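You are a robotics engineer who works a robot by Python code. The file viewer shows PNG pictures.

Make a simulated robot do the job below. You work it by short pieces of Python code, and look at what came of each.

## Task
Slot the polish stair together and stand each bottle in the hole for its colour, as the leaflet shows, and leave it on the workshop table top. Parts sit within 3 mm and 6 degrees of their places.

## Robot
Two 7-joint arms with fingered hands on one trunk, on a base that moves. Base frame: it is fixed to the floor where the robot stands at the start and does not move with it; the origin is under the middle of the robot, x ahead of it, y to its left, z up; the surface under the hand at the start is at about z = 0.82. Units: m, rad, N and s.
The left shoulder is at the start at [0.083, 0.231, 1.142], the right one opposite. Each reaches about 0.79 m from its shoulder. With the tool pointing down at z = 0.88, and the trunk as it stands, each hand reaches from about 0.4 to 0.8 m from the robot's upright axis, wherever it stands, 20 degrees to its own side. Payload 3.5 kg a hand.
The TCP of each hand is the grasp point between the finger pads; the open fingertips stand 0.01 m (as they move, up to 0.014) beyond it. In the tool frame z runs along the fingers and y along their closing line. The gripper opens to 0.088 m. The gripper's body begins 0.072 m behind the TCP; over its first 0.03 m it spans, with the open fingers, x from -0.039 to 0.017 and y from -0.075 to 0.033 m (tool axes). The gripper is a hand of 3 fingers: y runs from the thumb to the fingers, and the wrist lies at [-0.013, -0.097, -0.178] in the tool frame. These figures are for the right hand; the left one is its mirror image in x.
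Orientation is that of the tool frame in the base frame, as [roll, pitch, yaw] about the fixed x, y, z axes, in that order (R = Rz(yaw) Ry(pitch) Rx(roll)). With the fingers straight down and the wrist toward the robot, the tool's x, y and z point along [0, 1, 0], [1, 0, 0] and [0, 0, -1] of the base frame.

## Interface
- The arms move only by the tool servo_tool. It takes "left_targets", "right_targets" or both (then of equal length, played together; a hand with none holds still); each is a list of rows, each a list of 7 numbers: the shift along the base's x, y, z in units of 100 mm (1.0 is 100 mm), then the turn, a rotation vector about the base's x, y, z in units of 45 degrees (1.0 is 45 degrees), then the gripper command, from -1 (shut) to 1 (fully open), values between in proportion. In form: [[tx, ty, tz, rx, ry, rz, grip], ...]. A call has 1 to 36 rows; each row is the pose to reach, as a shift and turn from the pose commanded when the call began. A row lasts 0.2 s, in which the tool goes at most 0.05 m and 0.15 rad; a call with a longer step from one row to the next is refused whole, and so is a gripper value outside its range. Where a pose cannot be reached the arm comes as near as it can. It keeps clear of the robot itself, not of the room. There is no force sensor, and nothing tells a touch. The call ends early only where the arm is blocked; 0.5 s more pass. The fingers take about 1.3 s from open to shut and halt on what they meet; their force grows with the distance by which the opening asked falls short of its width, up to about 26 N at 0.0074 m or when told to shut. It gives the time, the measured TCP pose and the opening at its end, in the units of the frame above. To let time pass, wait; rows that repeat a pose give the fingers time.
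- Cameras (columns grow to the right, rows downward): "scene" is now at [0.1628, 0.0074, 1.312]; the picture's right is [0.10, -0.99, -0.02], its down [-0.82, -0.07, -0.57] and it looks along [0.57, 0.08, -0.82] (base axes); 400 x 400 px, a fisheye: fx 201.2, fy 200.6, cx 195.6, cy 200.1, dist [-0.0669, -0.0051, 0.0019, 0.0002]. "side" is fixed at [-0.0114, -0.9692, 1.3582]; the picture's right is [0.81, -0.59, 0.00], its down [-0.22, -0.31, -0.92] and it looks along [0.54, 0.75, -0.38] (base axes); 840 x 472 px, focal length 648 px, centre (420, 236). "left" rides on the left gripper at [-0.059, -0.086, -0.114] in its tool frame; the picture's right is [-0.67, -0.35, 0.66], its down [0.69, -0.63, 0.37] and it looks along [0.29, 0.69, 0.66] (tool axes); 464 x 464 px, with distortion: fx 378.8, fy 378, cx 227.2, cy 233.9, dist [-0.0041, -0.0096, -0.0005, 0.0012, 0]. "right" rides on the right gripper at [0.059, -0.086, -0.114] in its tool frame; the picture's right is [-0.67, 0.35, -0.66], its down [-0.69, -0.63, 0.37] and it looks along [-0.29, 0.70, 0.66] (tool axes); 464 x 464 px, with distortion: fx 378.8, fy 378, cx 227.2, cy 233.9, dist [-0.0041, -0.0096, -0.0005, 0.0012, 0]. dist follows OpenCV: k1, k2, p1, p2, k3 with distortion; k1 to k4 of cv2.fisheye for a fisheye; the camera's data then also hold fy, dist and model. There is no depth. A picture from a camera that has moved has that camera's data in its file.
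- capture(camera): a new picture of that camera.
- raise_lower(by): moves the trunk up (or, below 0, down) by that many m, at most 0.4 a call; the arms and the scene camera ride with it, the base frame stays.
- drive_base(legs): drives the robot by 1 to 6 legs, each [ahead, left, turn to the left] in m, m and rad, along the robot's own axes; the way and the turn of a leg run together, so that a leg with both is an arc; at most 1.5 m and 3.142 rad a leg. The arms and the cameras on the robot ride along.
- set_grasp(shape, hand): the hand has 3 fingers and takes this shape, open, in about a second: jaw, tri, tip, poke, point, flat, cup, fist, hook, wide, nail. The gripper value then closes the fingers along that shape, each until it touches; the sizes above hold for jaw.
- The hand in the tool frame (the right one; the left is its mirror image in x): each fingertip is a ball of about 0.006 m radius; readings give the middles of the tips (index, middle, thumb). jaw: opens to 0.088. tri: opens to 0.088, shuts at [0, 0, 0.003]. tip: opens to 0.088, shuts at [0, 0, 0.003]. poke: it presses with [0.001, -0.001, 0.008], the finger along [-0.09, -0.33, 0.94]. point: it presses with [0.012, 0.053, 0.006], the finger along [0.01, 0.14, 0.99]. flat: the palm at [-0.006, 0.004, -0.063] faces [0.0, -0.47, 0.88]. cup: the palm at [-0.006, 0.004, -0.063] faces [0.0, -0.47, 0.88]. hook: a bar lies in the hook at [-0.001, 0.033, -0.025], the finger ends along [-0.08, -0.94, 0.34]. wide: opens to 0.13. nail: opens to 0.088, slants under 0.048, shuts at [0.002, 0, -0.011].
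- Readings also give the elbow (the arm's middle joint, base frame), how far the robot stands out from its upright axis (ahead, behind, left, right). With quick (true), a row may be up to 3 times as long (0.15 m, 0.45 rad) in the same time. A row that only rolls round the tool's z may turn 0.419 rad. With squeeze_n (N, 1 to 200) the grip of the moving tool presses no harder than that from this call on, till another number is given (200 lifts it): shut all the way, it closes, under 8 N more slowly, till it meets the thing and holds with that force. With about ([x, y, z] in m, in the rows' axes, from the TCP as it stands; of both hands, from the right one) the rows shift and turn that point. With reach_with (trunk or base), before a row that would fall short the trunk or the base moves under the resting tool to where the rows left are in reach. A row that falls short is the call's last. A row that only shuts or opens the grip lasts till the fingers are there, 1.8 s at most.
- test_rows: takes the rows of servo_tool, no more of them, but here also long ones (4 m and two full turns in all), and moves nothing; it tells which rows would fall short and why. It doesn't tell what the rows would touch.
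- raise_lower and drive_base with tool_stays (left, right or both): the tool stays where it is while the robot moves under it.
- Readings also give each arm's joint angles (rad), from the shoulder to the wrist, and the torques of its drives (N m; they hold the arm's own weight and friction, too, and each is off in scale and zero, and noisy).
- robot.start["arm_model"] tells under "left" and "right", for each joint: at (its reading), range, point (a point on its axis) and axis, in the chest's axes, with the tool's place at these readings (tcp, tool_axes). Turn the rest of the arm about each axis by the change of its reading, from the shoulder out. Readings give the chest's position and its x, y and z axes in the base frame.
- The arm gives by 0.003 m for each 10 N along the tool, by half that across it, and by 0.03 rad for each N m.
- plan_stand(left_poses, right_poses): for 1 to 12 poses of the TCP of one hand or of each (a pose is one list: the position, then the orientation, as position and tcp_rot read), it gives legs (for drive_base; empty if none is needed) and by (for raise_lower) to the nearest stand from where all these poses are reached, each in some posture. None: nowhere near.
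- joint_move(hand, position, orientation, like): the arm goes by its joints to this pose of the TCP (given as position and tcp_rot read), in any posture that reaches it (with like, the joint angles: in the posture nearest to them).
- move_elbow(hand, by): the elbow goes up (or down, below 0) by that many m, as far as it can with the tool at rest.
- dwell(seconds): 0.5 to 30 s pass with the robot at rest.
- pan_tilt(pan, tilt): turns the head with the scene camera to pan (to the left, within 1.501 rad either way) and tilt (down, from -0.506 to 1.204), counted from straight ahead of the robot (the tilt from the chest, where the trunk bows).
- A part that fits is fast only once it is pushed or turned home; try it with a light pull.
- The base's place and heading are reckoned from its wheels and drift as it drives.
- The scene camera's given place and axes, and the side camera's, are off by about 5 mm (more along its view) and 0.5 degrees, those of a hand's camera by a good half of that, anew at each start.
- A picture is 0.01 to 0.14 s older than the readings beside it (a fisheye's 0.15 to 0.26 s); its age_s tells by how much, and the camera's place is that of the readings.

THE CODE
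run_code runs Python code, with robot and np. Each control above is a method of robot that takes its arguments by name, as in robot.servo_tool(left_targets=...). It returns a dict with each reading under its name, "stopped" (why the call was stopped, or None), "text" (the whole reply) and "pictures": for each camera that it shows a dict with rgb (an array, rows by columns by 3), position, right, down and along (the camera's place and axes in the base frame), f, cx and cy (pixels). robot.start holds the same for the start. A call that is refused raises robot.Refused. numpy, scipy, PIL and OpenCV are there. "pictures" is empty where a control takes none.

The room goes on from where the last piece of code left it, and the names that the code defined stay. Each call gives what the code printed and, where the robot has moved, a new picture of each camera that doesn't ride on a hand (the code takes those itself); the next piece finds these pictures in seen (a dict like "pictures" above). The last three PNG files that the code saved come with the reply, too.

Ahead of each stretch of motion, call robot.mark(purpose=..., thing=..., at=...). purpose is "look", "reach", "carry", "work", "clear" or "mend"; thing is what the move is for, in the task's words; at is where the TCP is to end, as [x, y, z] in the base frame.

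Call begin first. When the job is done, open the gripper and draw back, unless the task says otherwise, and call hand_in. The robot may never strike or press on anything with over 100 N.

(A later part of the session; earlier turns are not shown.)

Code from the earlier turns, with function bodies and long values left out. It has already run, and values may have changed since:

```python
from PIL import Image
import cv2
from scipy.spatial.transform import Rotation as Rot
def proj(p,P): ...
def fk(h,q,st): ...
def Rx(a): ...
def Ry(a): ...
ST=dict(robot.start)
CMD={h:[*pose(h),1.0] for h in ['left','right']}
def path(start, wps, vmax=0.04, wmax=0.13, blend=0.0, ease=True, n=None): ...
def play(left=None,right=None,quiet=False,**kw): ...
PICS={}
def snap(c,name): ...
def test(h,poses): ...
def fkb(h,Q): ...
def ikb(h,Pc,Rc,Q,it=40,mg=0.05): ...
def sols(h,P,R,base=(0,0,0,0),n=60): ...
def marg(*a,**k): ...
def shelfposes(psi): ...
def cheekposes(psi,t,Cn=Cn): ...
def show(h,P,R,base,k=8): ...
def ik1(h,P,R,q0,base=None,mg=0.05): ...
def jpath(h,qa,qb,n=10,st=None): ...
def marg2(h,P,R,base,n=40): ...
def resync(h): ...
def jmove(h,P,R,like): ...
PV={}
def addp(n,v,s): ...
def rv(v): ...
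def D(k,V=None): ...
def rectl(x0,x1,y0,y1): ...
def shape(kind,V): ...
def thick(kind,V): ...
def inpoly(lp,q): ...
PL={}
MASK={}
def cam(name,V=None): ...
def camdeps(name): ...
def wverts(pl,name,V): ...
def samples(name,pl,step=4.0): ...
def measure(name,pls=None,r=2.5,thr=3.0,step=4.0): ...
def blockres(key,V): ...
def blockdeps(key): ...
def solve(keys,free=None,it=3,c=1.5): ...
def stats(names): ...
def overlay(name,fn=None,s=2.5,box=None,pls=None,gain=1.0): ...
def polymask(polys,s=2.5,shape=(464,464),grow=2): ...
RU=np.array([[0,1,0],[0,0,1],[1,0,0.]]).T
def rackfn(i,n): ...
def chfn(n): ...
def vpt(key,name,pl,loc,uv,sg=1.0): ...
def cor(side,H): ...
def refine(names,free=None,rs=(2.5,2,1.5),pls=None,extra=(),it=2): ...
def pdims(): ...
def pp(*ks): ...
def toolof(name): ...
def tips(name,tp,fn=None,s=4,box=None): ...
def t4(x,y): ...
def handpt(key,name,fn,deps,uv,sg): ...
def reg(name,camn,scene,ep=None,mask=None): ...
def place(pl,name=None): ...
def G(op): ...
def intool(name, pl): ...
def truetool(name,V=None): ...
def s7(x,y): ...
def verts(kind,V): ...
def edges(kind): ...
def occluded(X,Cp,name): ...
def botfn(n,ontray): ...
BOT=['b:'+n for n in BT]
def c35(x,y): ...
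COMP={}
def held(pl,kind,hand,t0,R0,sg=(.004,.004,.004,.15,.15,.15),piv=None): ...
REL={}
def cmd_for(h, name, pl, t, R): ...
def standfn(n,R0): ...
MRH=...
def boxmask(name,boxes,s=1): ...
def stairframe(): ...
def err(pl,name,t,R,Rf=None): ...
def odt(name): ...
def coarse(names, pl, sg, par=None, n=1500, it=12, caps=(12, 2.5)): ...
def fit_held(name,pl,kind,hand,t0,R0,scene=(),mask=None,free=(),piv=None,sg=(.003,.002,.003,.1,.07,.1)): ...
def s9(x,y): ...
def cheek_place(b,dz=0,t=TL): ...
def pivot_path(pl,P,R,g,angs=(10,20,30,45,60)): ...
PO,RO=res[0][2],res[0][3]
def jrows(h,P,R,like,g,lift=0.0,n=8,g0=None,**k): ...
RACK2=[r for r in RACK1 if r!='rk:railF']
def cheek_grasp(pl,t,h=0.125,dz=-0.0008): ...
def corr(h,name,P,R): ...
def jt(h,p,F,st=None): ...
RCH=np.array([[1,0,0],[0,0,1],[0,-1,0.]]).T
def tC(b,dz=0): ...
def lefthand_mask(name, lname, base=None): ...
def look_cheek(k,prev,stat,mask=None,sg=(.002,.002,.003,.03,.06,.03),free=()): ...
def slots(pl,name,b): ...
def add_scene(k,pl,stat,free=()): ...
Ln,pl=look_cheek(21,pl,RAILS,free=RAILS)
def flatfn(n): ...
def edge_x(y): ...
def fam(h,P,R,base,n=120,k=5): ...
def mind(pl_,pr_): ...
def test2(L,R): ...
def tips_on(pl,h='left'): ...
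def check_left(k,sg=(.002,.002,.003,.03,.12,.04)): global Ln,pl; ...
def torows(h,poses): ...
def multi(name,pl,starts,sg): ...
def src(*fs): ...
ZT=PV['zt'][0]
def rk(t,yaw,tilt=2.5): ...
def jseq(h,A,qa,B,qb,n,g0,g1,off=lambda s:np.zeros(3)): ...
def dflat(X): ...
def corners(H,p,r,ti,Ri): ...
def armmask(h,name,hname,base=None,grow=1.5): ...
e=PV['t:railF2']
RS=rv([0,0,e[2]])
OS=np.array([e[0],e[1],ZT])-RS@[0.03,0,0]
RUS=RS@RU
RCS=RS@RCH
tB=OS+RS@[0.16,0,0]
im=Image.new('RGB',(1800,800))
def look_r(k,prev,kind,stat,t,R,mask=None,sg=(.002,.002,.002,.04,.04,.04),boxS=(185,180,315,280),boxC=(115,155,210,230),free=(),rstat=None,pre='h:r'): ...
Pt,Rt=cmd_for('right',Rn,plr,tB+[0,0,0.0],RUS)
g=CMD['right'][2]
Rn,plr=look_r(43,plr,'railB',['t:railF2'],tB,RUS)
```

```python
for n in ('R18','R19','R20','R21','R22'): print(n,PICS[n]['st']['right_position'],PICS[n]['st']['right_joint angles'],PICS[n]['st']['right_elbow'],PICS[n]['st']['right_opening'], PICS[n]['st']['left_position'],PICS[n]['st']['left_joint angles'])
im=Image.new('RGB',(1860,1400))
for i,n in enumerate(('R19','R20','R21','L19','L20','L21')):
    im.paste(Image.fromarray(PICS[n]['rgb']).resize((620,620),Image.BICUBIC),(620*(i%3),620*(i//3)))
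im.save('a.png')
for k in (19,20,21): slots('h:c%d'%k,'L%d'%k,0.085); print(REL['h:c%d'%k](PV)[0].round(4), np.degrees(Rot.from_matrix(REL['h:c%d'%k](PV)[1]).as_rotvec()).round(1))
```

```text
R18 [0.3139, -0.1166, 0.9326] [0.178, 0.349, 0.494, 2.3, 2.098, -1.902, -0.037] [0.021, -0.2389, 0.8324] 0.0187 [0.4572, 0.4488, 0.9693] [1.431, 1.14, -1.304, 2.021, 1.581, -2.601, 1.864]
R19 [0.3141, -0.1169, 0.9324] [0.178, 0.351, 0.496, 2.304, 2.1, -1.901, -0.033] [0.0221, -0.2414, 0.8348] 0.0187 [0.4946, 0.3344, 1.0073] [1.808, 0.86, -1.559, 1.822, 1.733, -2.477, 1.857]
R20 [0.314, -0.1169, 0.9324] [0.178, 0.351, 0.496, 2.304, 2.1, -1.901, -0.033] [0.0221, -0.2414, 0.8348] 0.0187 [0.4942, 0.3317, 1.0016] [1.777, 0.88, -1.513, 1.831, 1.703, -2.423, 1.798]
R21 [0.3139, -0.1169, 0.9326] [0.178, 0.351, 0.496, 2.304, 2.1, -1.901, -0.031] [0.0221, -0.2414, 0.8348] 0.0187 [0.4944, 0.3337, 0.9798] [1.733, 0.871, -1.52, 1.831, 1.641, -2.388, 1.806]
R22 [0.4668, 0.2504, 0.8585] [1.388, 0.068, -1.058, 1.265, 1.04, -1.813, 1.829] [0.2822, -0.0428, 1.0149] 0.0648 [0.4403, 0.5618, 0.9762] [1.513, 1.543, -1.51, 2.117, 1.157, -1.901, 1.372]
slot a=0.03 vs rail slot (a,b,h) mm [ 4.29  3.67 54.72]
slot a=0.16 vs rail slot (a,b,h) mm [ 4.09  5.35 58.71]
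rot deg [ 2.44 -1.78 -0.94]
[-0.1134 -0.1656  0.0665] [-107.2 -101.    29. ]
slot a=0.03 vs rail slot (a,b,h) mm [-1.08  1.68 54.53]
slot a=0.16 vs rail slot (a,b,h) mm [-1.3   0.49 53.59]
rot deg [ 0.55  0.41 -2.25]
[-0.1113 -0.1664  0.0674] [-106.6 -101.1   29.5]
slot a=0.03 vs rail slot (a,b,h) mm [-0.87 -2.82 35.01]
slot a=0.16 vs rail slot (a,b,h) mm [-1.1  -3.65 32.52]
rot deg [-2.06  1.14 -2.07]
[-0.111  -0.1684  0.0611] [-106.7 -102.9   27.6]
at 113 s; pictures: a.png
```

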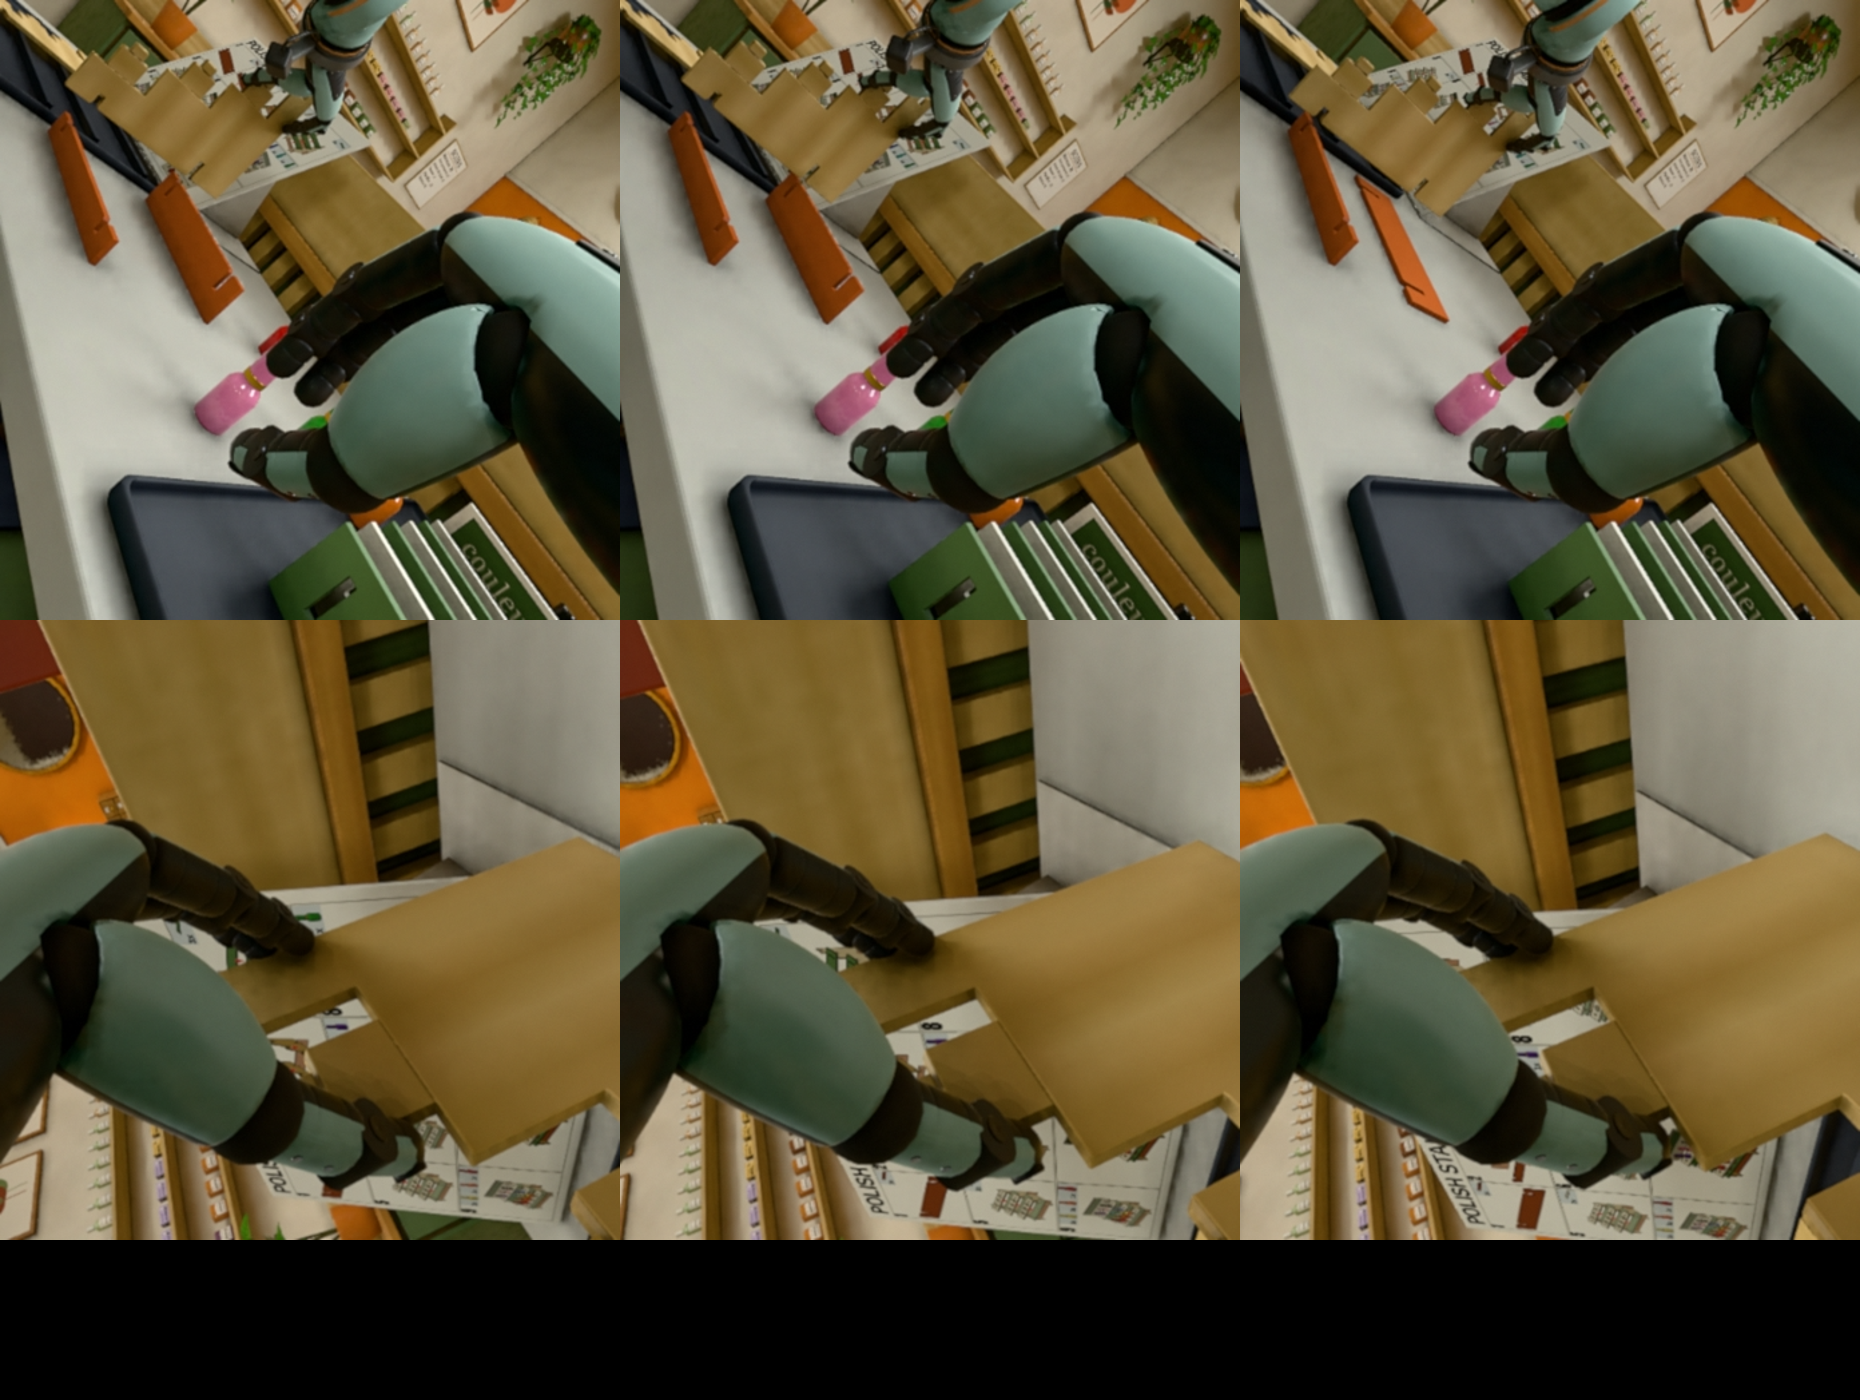

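```python
check_left(44)
P0,R0_,g=CMD['right']; P0=P0-RS@[0,0.001,0]
rel_=[(P0,R0_,g),(P0,R0_,G(0.009)),(P0+[0,0,0.0005],R0_,G(0.017)),(P0+[0,0,0.006],R0_,G(0.025))]
Pup=P0+[-0.002,0,0.045]
qO=PICS['R19']['st']['right_joint angles']
wp,qa,qb=jseq('right',(Pup,R0_),ST['right_joint angles'],(PO,RO),qO,8,G(0.025),G(0.018),off=lambda s:np.array([0,0,0.03*np.sin(np.pi*s)]))
for p,r,_ in wp: print(p.round(3))
pr_=rel_+path(rel_[-1],[(Pup,R0_,G(0.025),0.025)]+wp,vmax=0.045,wmax=0.14,blend=0.5); print(len(pr_)); r=test('right',pr_)
```

```text
coarse 0.3
L44 n 230 med px 0.28 in1 0.93 pic mm [0. 0. 0.] deg [0. 0. 0.]
h:c44 mm [-0.58 -1.67 -1.15] deg [-1.21 -5.62 -0.83]
tips in part frame [[206.9, 119.2, 8.7], [213.7, 130.1, 1.3], [130.7, 123.6, -0.4]]
cheek [0.2729 0.556  0.8546] [4.2 0.5 0.3]
[0.454 0.245 0.912]
[0.434 0.22  0.926]
[0.422 0.181 0.94 ]
[0.414 0.129 0.95 ]
[0.402 0.067 0.951]
[0.383 0.002 0.947]
[ 0.353 -0.061  0.939]
[ 0.314 -0.116  0.932]
20
every row is in reach
at 113 s; pictures: scene, side
```

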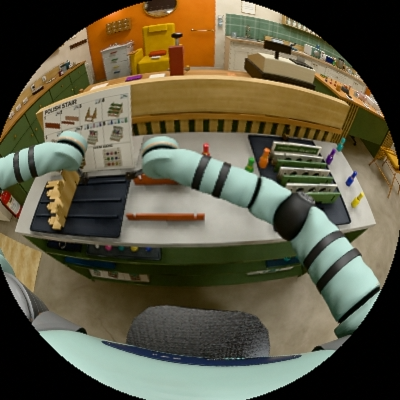

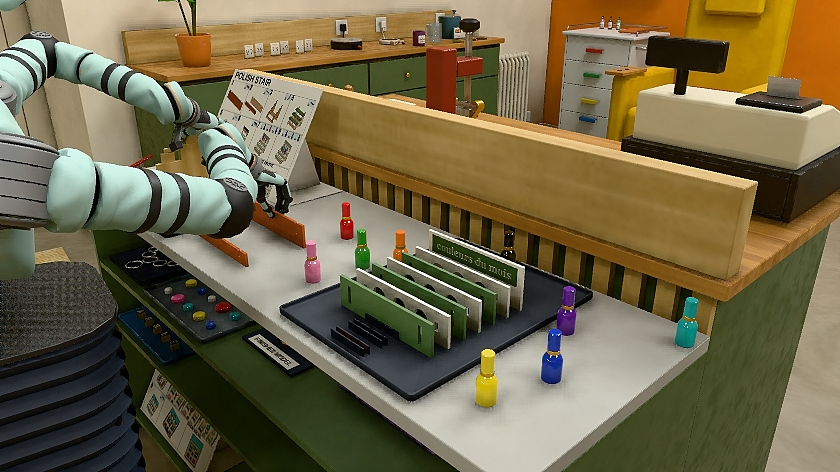

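```python
gl=CMD['left'][2]
Pl,Rl=cmd_for('left',Ln,pl,tC(0.076,0.066),RCS@Ry(0) ); Rl=RS@Rx(2)@RS.T@Rl
Pl0=CMD['left'][0]; print(Pl, np.degrees(Rot.from_matrix(Rl@CMD['left'][1].T).as_rotvec()))
pl_=path(CMD['left'],[(np.array([Pl0[0]+0.005,Pl0[1]-0.04,Pl[2]+0.004]),CMD['left'][1],gl),(Pl+[-0.012,0.05,0.006],Rl,gl),(Pl,Rl,gl,0.02)],vmax=0.025,blend=0.8)
pl_=[tuple(CMD['left'])]*(len(pr_)+2-len(pl_))+pl_
print(len(pl_),mind(pl_,pr_))
if test2(pl_,pr_):
    robot.mark(purpose='carry',thing='side cheek',at=[float(x) for x in Pl])
    play(left=pl_,right=pr_)
    addp('t:railB2',np.array([*tB[:2],PV['t:railF2'][2]]),(.01,.01,.1)); PL['t:railB2']=('railB',standfn('t:railB2',RU),lambda name:['t:railB2','zt'])
    RAILS=['t:railF2','t:railB2']
    Ln,pl=look_cheek(45,pl,RAILS,free=RAILS)
    for k in RAILS: print(k,PV[k],np.degrees(PV[k][2]))
```

```text
[0.4889 0.3279 1.0111] [-2.218  -0.2904 -0.3059]
22 [0.14 0.14 0.14 0.14 0.13 0.14 0.15 0.16 0.19 0.21 0.24 0.25 0.27 0.28 0.3  0.32 0.34 0.35 0.37 0.36 0.35 0.34]
every row is in reach
left pos [0.4881 0.3281 1.0118] err mm [-0.8  0.2  0.7] rot err deg [-0.14  0.13 -0.02] open 0.0683 q [1.836, 0.866, -1.564, 1.824, 1.784, -2.45, 1.894]
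right pos [ 0.3135 -0.1156  0.9338] err mm [-0.6  0.4  1.4] rot err deg [ 0.05  0.26 -0.07] open 0.0176 q [0.033, 0.696, 0.326, 2.302, 2.023, -1.384, -0.236]
t 118.8
coarse 0.23
L45 n 250 med px 0.30 in1 0.96 pic mm [0. 0. 0.] deg [0. 0. 0.]
h:c45 mm [-3.41 -0.37  3.16] deg [-4.16 -1.52 -4.25]
R45 n 643 med px 0.28 in1 0.95 pic mm [ 0.62  0.34 -0.06] deg [-0.06  0.07 -0.06]
L45 n 251 med px 0.30 in1 0.96 pic mm [0.12 0.52 0.79] deg [0.01 0.04 0.01]
R45 n 837 med px 0.26 in1 0.96 pic mm [ 0.38  0.49 -0.31] deg [-0.11  0.02 -0.07]
S45 n 151 med px 0.23 in1 0.94 pic mm [0. 0. 0.] deg [0. 0. 0.]
tips in part frame [[207.6, 119.4, 9.1], [214.7, 130.4, 1.9], [128.6, 132.7, -0.3]]
t:railF2 [0.3604 0.2431 0.1063] 6.091525424846609
t:railB2 [0.4905 0.2577 0.1097] 6.284702720638391
at 119 s; pictures: scene, side, a.png
```

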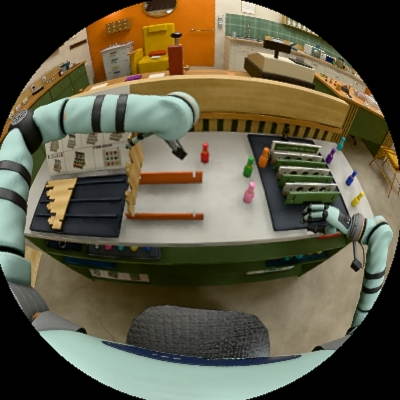

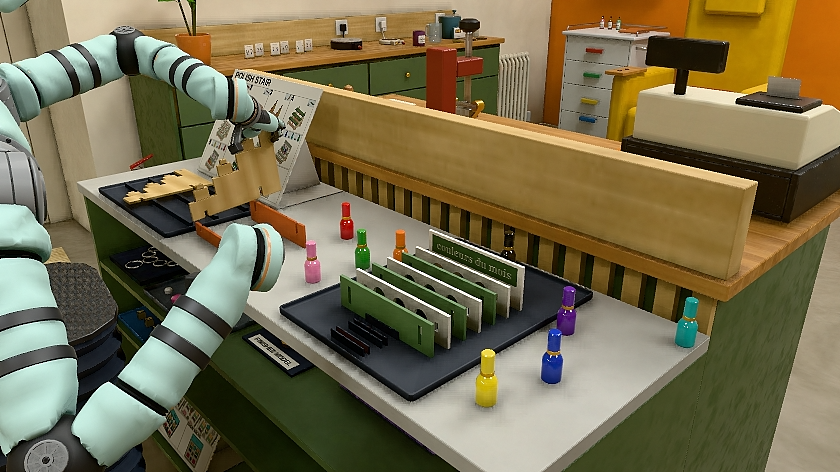

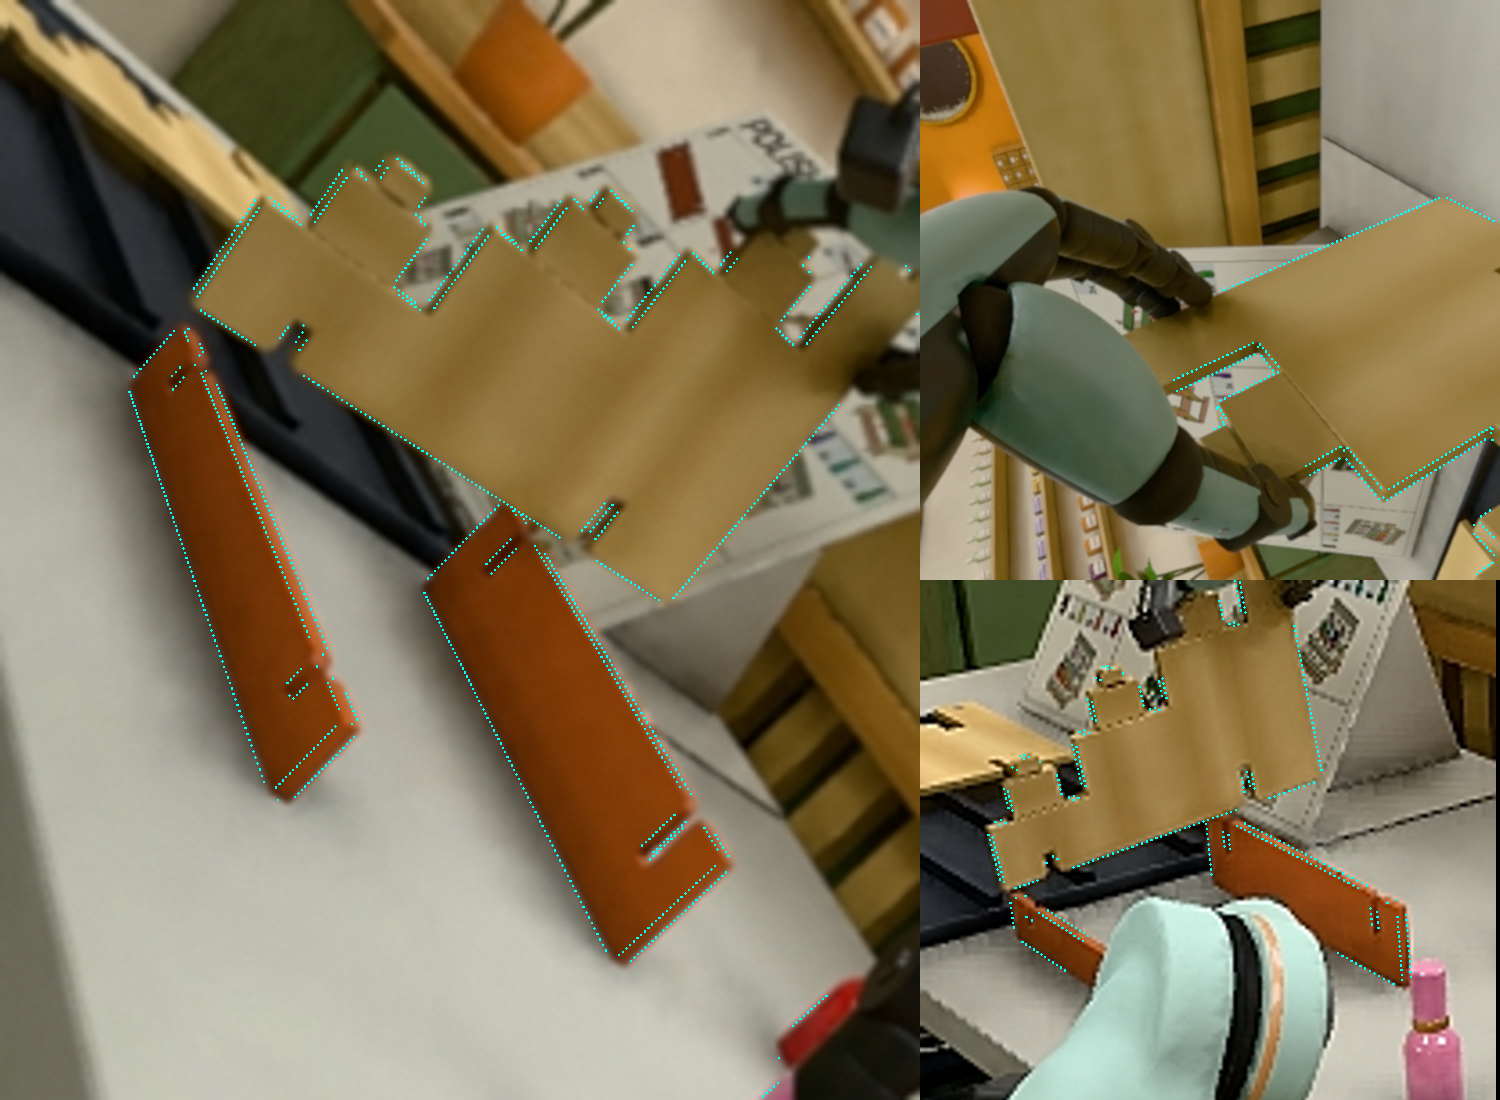

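```python
for k in (17,18,19,20,21,22,25,26,44,45):
    st=PICS['L%d'%k]['st']; t_,R_=REL['h:c%d'%k](PV)
    print(k,st['time'],st['left_opening'],[((np.array(tp)-t_)@R_*1e3).round(1).tolist() for tp in st['left_fingertips']],st['left_fingertips'])
e=PV['t:railB2']; f=PV['t:railF2']; RS=rv([0,0,(e[2]+f[2])/2]); RUS=RS@RU; RCS=RS@RCH
print('rail gap',((np.r_[e[:2],0]-np.r_[f[:2],0])@RS*1e3).round(2))
def slots(pl,name,b):
    t_,R_=place(pl,name); out=[]
    for a,rl in zip((0.03,0.16),RAILS):
        rt,rR=place(rl); d=((t_+R_@[a,0,0]-(rt+rR@[b,0,0]))@RS*1e3).round(2); out.append(d); print('slot a=%.2f'%a,'vs rail slot (a,b,h) mm',d)
    print('rot deg',(np.degrees(Rot.from_matrix(R_@RCS.T).as_rotvec())@RS).round(2)); return out
slots(pl,Ln,0.085)
im=Image.new('RGB',(1860,930)); im.paste(Image.fromarray((255*(PICS['L44']['rgb']/255.)**0.7).astype(np.uint8)).resize((928,928),Image.BICUBIC),(0,0)); im.paste(Image.fromarray((255*(PICS['L45']['rgb']/255.)**0.7).astype(np.uint8)).resize((928,928),Image.BICUBIC),(930,0)); im.save('a.png')
Image.fromarray((255*(PICS['R45']['rgb']/255.)**0.7).astype(np.uint8)).crop((150,0,290,130)).resize((1120,1040),Image.BICUBIC).save('b.png')
```

```text
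17 50.0 0.0746 [[213.8, 118.6, 1.3], [214.7, 131.9, 0.0], [131.6, 124.3, -2.8]] [[-0.0051, 0.0422, 0.004], [0.0082, 0.043, 0.0025], [0.0002, -0.0401, 0.0026]]
18 53.6 0.0744 [[206.1, 119.2, 6.2], [213.7, 132.3, 0.9], [131.8, 123.8, -2.0]] [[-0.0047, 0.0368, 0.0055], [0.0094, 0.0439, 0.0031], [-0.0003, -0.0379, 0.0037]]
19 56.5 0.0749 [[205.5, 119.3, 7.0], [213.6, 131.6, 1.6], [130.8, 123.8, -1.7]] [[-0.0044, 0.0367, 0.0055], [0.0094, 0.0439, 0.0031], [-0.002, -0.0386, 0.004]]
20 57.3 0.075 [[205.5, 119.3, 7.1], [213.6, 131.6, 1.5], [131.2, 124.9, -1.4]] [[-0.0044, 0.0367, 0.0055], [0.0094, 0.0439, 0.0031], [-0.0006, -0.0382, 0.0031]]
21 59.0 0.0739 [[206.2, 119.8, 6.8], [213.6, 131.6, 1.2], [130.7, 121.3, -1.8]] [[-0.0039, 0.0372, 0.0047], [0.0094, 0.0439, 0.0031], [-0.0026, -0.0388, 0.0041]]
22 64.3 0.0749 [[206.6, 119.5, 7.5], [213.7, 130.2, 1.6], [131.5, 120.9, -1.3]] [[-0.0045, 0.0371, 0.0046], [0.0078, 0.0441, 0.0035], [0.0001, -0.0384, 0.0042]]
25 70.9 0.076 [[200.8, 120.3, 8.2], [212.9, 131.1, 1.3], [131.2, 121.4, -1.3]] [[-0.0033, 0.033, 0.005], [0.0098, 0.0446, 0.0033], [0.0003, -0.0372, 0.0043]]
26 72.2 0.076 [[200.8, 120.3, 8.2], [212.9, 131.1, 1.4], [131.2, 121.4, -1.3]] [[-0.0033, 0.033, 0.005], [0.0098, 0.0446, 0.0033], [0.0003, -0.0372, 0.0043]]
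44 112.6 0.0682 [[206.9, 119.2, 8.7], [213.7, 130.1, 1.3], [130.7, 123.6, -0.4]] [[-0.0046, 0.0376, 0.0036], [0.0089, 0.0436, 0.0029], [-0.0002, -0.0392, 0.0018]]
45 118.8 0.0683 [[207.6, 119.4, 9.1], [214.7, 130.4, 1.9], [128.6, 132.7, -0.3]] [[-0.0053, 0.0383, 0.0035], [0.0086, 0.0436, 0.0026], [0.0003, -0.0421, 0.0022]]
rail gap [130.89   0.47   0.  ]
slot a=0.03 vs rail slot (a,b,h) mm [12.22 -6.97 46.54]
slot a=0.16 vs rail slot (a,b,h) mm [10.93 -8.86 59.74]
rot deg [-0.17 -5.83 -0.63]
at 119 s; pictures: a.png, b.png
```

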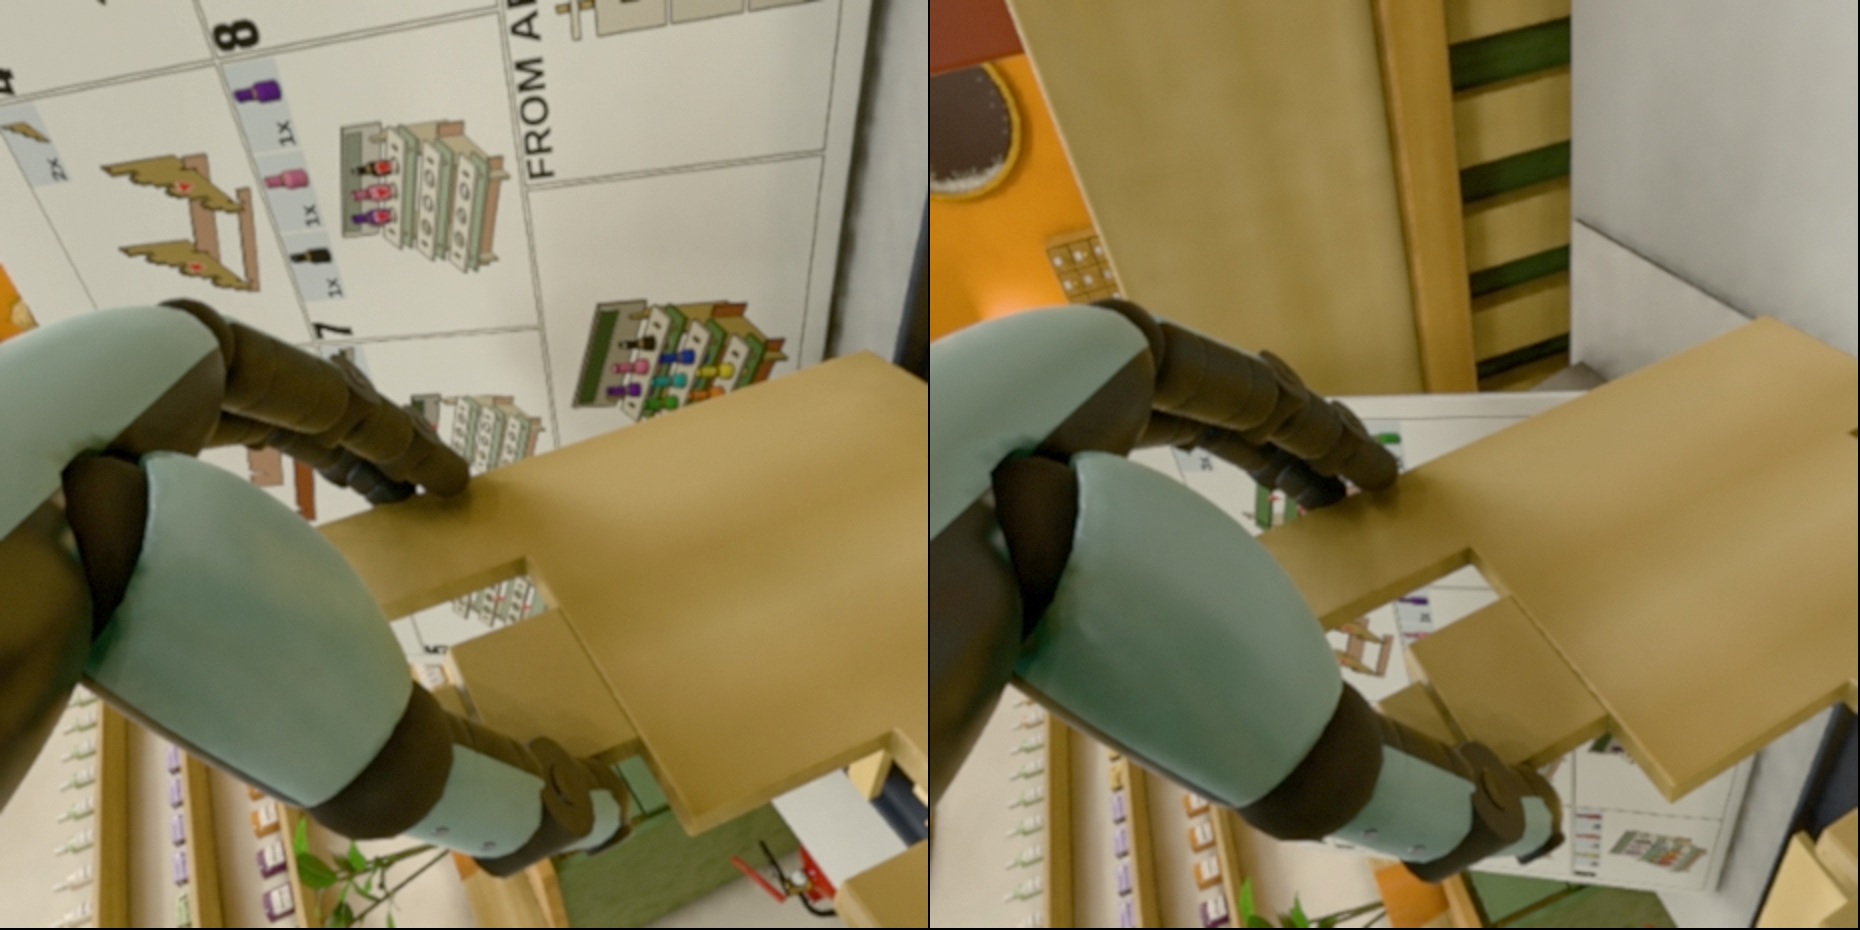

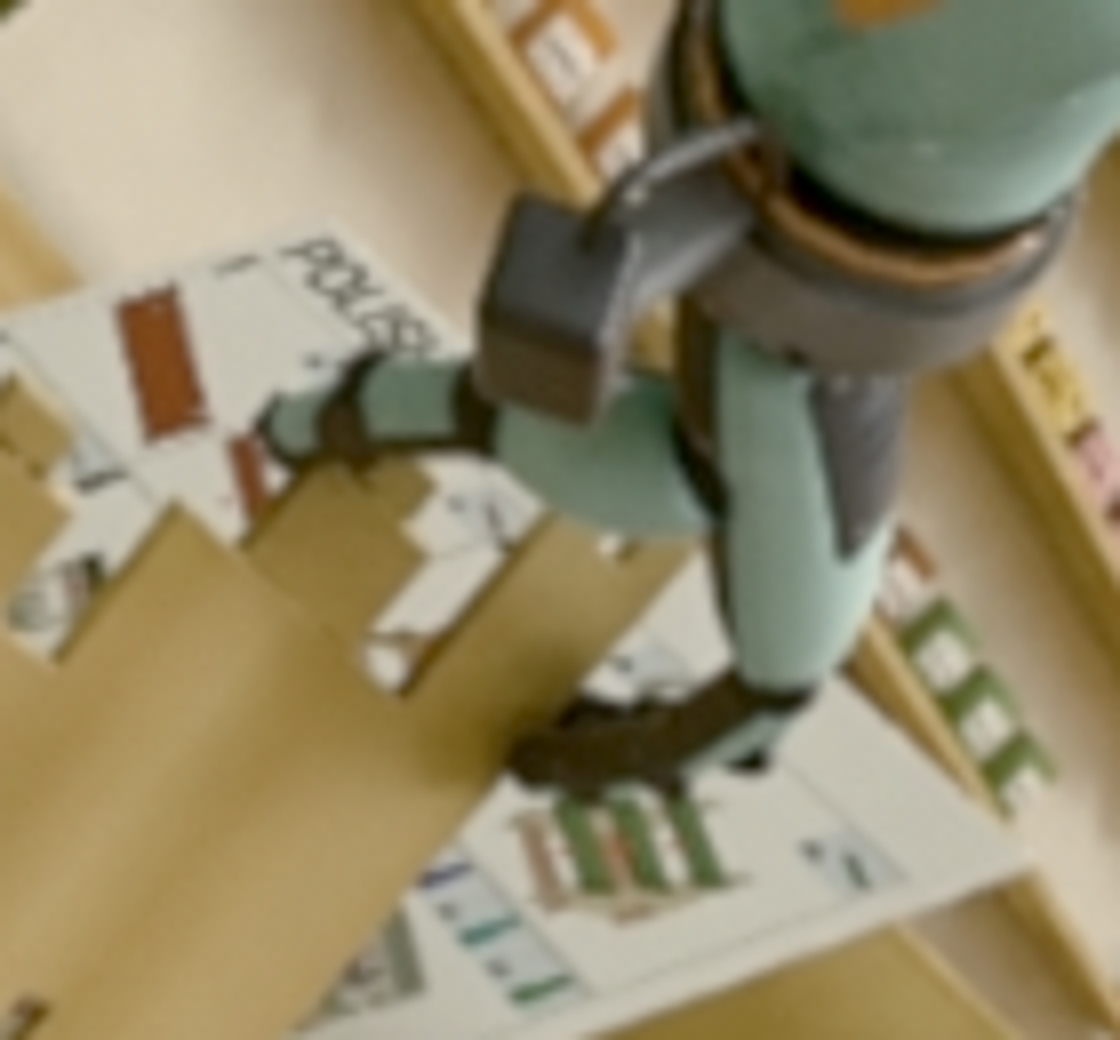

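```python
print((np.array(shape('cheek',PV)[0] if isinstance(shape('cheek',PV),(list,tuple)) else shape('cheek',PV))*1e3).round(1).tolist())
robot.mark(purpose='mend',thing='side cheek',at=[float(x) for x in CMD['left'][0]])
play(left=[(CMD['left'][0],CMD['left'][1],G(0.063))],squeeze_n=10)
print(ST['left_fingertips'])
Ln,pl=look_cheek(46,pl,RAILS,free=RAILS); slots(pl,Ln,0.085)
```

```text
[[0.0, 0.0], [24.6, 0.0], [26.6, 3.0], [26.6, 14.0], [33.5, 14.0], [33.5, 3.0], [35.5, 0.0], [154.5, 0.0], [156.5, 3.0], [156.5, 25.0], [163.4, 25.0], [163.4, 3.0], [165.4, 0.0], [210.0, 0.0], [210.0, 170.0], [200.5, 170.0], [198.5, 167.0], [198.5, 157.4], [191.6, 157.4], [191.6, 167.0], [189.6, 170.0], [180.1, 170.0], [180.1, 112.0], [165.1, 112.0], [165.1, 135.1], [157.1, 135.1], [157.1, 145.1], [143.0, 145.1], [143.0, 135.1], [135.0, 135.1], [135.0, 112.0], [120.1, 112.0], [120.1, 76.0], [105.1, 76.0], [105.1, 99.1], [97.1, 99.1], [97.1, 109.2], [83.0, 109.2], [83.0, 99.1], [75.0, 99.1], [75.0, 76.0], [60.0, 76.0], [60.0, 40.0], [45.0, 40.0], [45.0, 63.1], [37.1, 63.1], [37.1, 73.2], [22.9, 73.2], [22.9, 63.1], [15.0, 63.1], [15.0, 40.0], [0.0, 40.0]]
left pos [0.4881 0.328  1.0118] err mm [-0.8  0.1  0.7] rot err deg [-0.14  0.13 -0.02] open 0.0674 q [1.836, 0.866, -1.564, 1.824, 1.784, -2.45, 1.894]
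t 119.7
[[-0.0046, 0.031, 0.0042], [0.0089, 0.0441, 0.0028], [-0.0005, -0.0372, 0.0025]]
coarse 0.22
L46 n 263 med px 0.31 in1 0.95 pic mm [0. 0. 0.] deg [0. 0. 0.]
h:c46 mm [-0.35  2.12  1.06] deg [ 0.77  5.07 -1.07]
R46 n 646 med px 0.27 in1 0.94 pic mm [-0.11  0.28  0.56] deg [ 0.   -0.02 -0.02]
L46 n 262 med px 0.30 in1 0.95 pic mm [0.09 0.22 0.34] deg [ 0.01 -0.05 -0.03]
R46 n 835 med px 0.27 in1 0.94 pic mm [-0.16  0.47  0.65] deg [-0.02 -0.02  0.01]
S46 n 145 med px 0.18 in1 0.87 pic mm [0. 0. 0.] deg [0. 0. 0.]
tips in part frame [[198.2, 121.3, 9.0], [213.2, 130.7, 2.5], [131.4, 132.7, 0.0]]
slot a=0.03 vs rail slot (a,b,h) mm [16.    2.74 44.75]
slot a=0.16 vs rail slot (a,b,h) mm [14.8   2.89 59.62]
rot deg [ 4.87 -6.56  0.43]
at 120 s; pictures: scene, side, a.png
```

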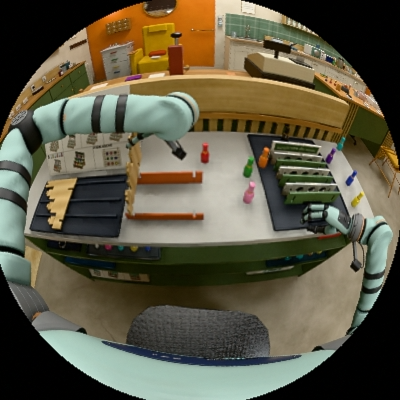

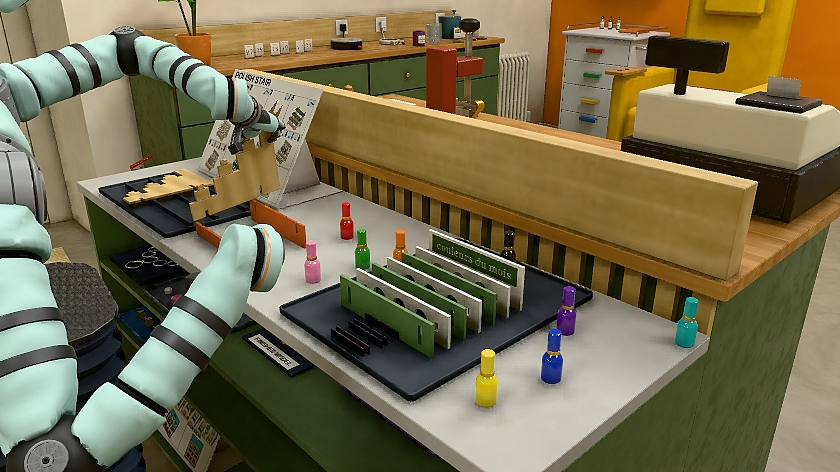

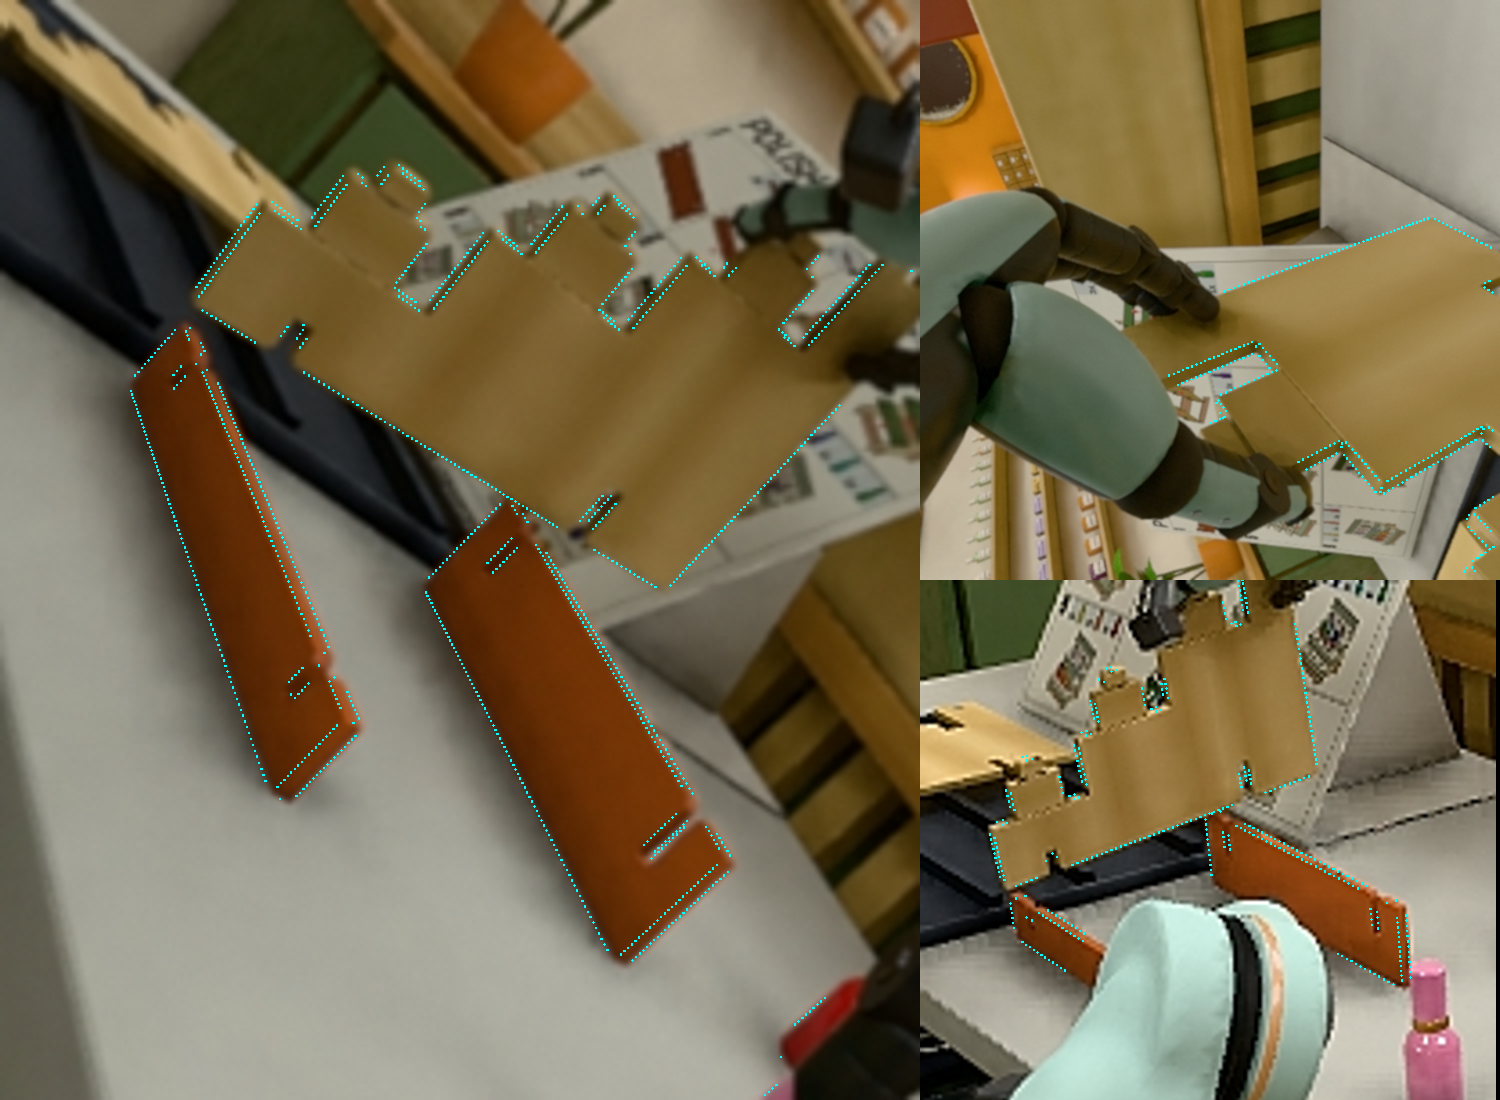

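```python
def setframe():
    global RS,OS,RUS,RCS
    e=PV[RAILS[1]]; f=PV[RAILS[0]]; RS=rv([0,0,(e[2]+f[2])/2]); RUS=RS@RU; RCS=RS@RCH
    OS=np.array([e[0],e[1],ZT])-RS@[0.1602,0,0]; print('rail gap',((np.r_[e[:2],0]-np.r_[f[:2],0])@RS*1e3).round(2),'yaws',np.degrees([f[2],e[2]]).round(2))
setframe()
gl=CMD['left'][2]
Pl,Rl=cmd_for('left',Ln,pl,tC(0.076,0.056),RCS); print(Pl-CMD['left'][0])
pl_=path(CMD['left'],[(Pl,Rl,gl)],n=6)
ti,Ri=REL[pl](PV); print([round(((p+r@(ti+Ri@[0.16,0,0]))[2]-ZT)*1e3,1) for p,r,_ in pl_])
r=test('left',pl_)
robot.mark(purpose='carry',thing='side cheek',at=[float(x) for x in Pl])
play(left=pl_)
Ln,pl=look_cheek(47,pl,RAILS,free=RAILS); slots(pl,Ln,0.085); setframe()
```

```text
rail gap [130.59   0.22   0.  ] yaws [6.09 6.26]
[ 0.0001 -0.0007 -0.0025]
[np.float64(59.7), np.float64(58.8), np.float64(58.0), np.float64(57.3), np.float64(56.7), np.float64(56.6)]
every row is in reach
left pos [0.4887 0.327  1.0104] err mm [-0.3 -0.2  1.8] rot err deg [ 0.07 -0.22 -0.1 ] open 0.0683 q [1.799, 0.897, -1.471, 1.791, 1.805, -2.361, 1.752]
t 121.4
coarse 0.22
L47 n 264 med px 0.26 in1 0.95 pic mm [0. 0. 0.] deg [0. 0. 0.]
h:c47 mm [ 0.58  0.04 -0.09] deg [0.02 0.77 1.16]
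R47 n 642 med px 0.24 in1 0.92 pic mm [-0.02  0.26  0.56] deg [ 0.02 -0.   -0.01]
L47 n 264 med px 0.26 in1 0.95 pic mm [0.75 0.23 1.01] deg [ 0.02 -0.08 -0.02]
R47 n 842 med px 0.25 in1 0.93 pic mm [-0.08  0.35  0.59] deg [ 0.   -0.01 -0.  ]
S47 n 158 med px 0.19 in1 0.91 pic mm [0. 0. 0.] deg [0. 0. 0.]
tips in part frame [[198.9, 120.9, 9.3], [213.4, 130.9, 1.5], [131.3, 131.4, 0.5]]
slot a=0.03 vs rail slot (a,b,h) mm [-1.35 -4.99 58.42]
slot a=0.16 vs rail slot (a,b,h) mm [-1.67 -7.07 57.22]
rot deg [ 0.92  0.52 -0.86]
rail gap [130.54   0.17   0.  ] yaws [6.07 6.24]
at 121 s; pictures: scene, side, a.png
```

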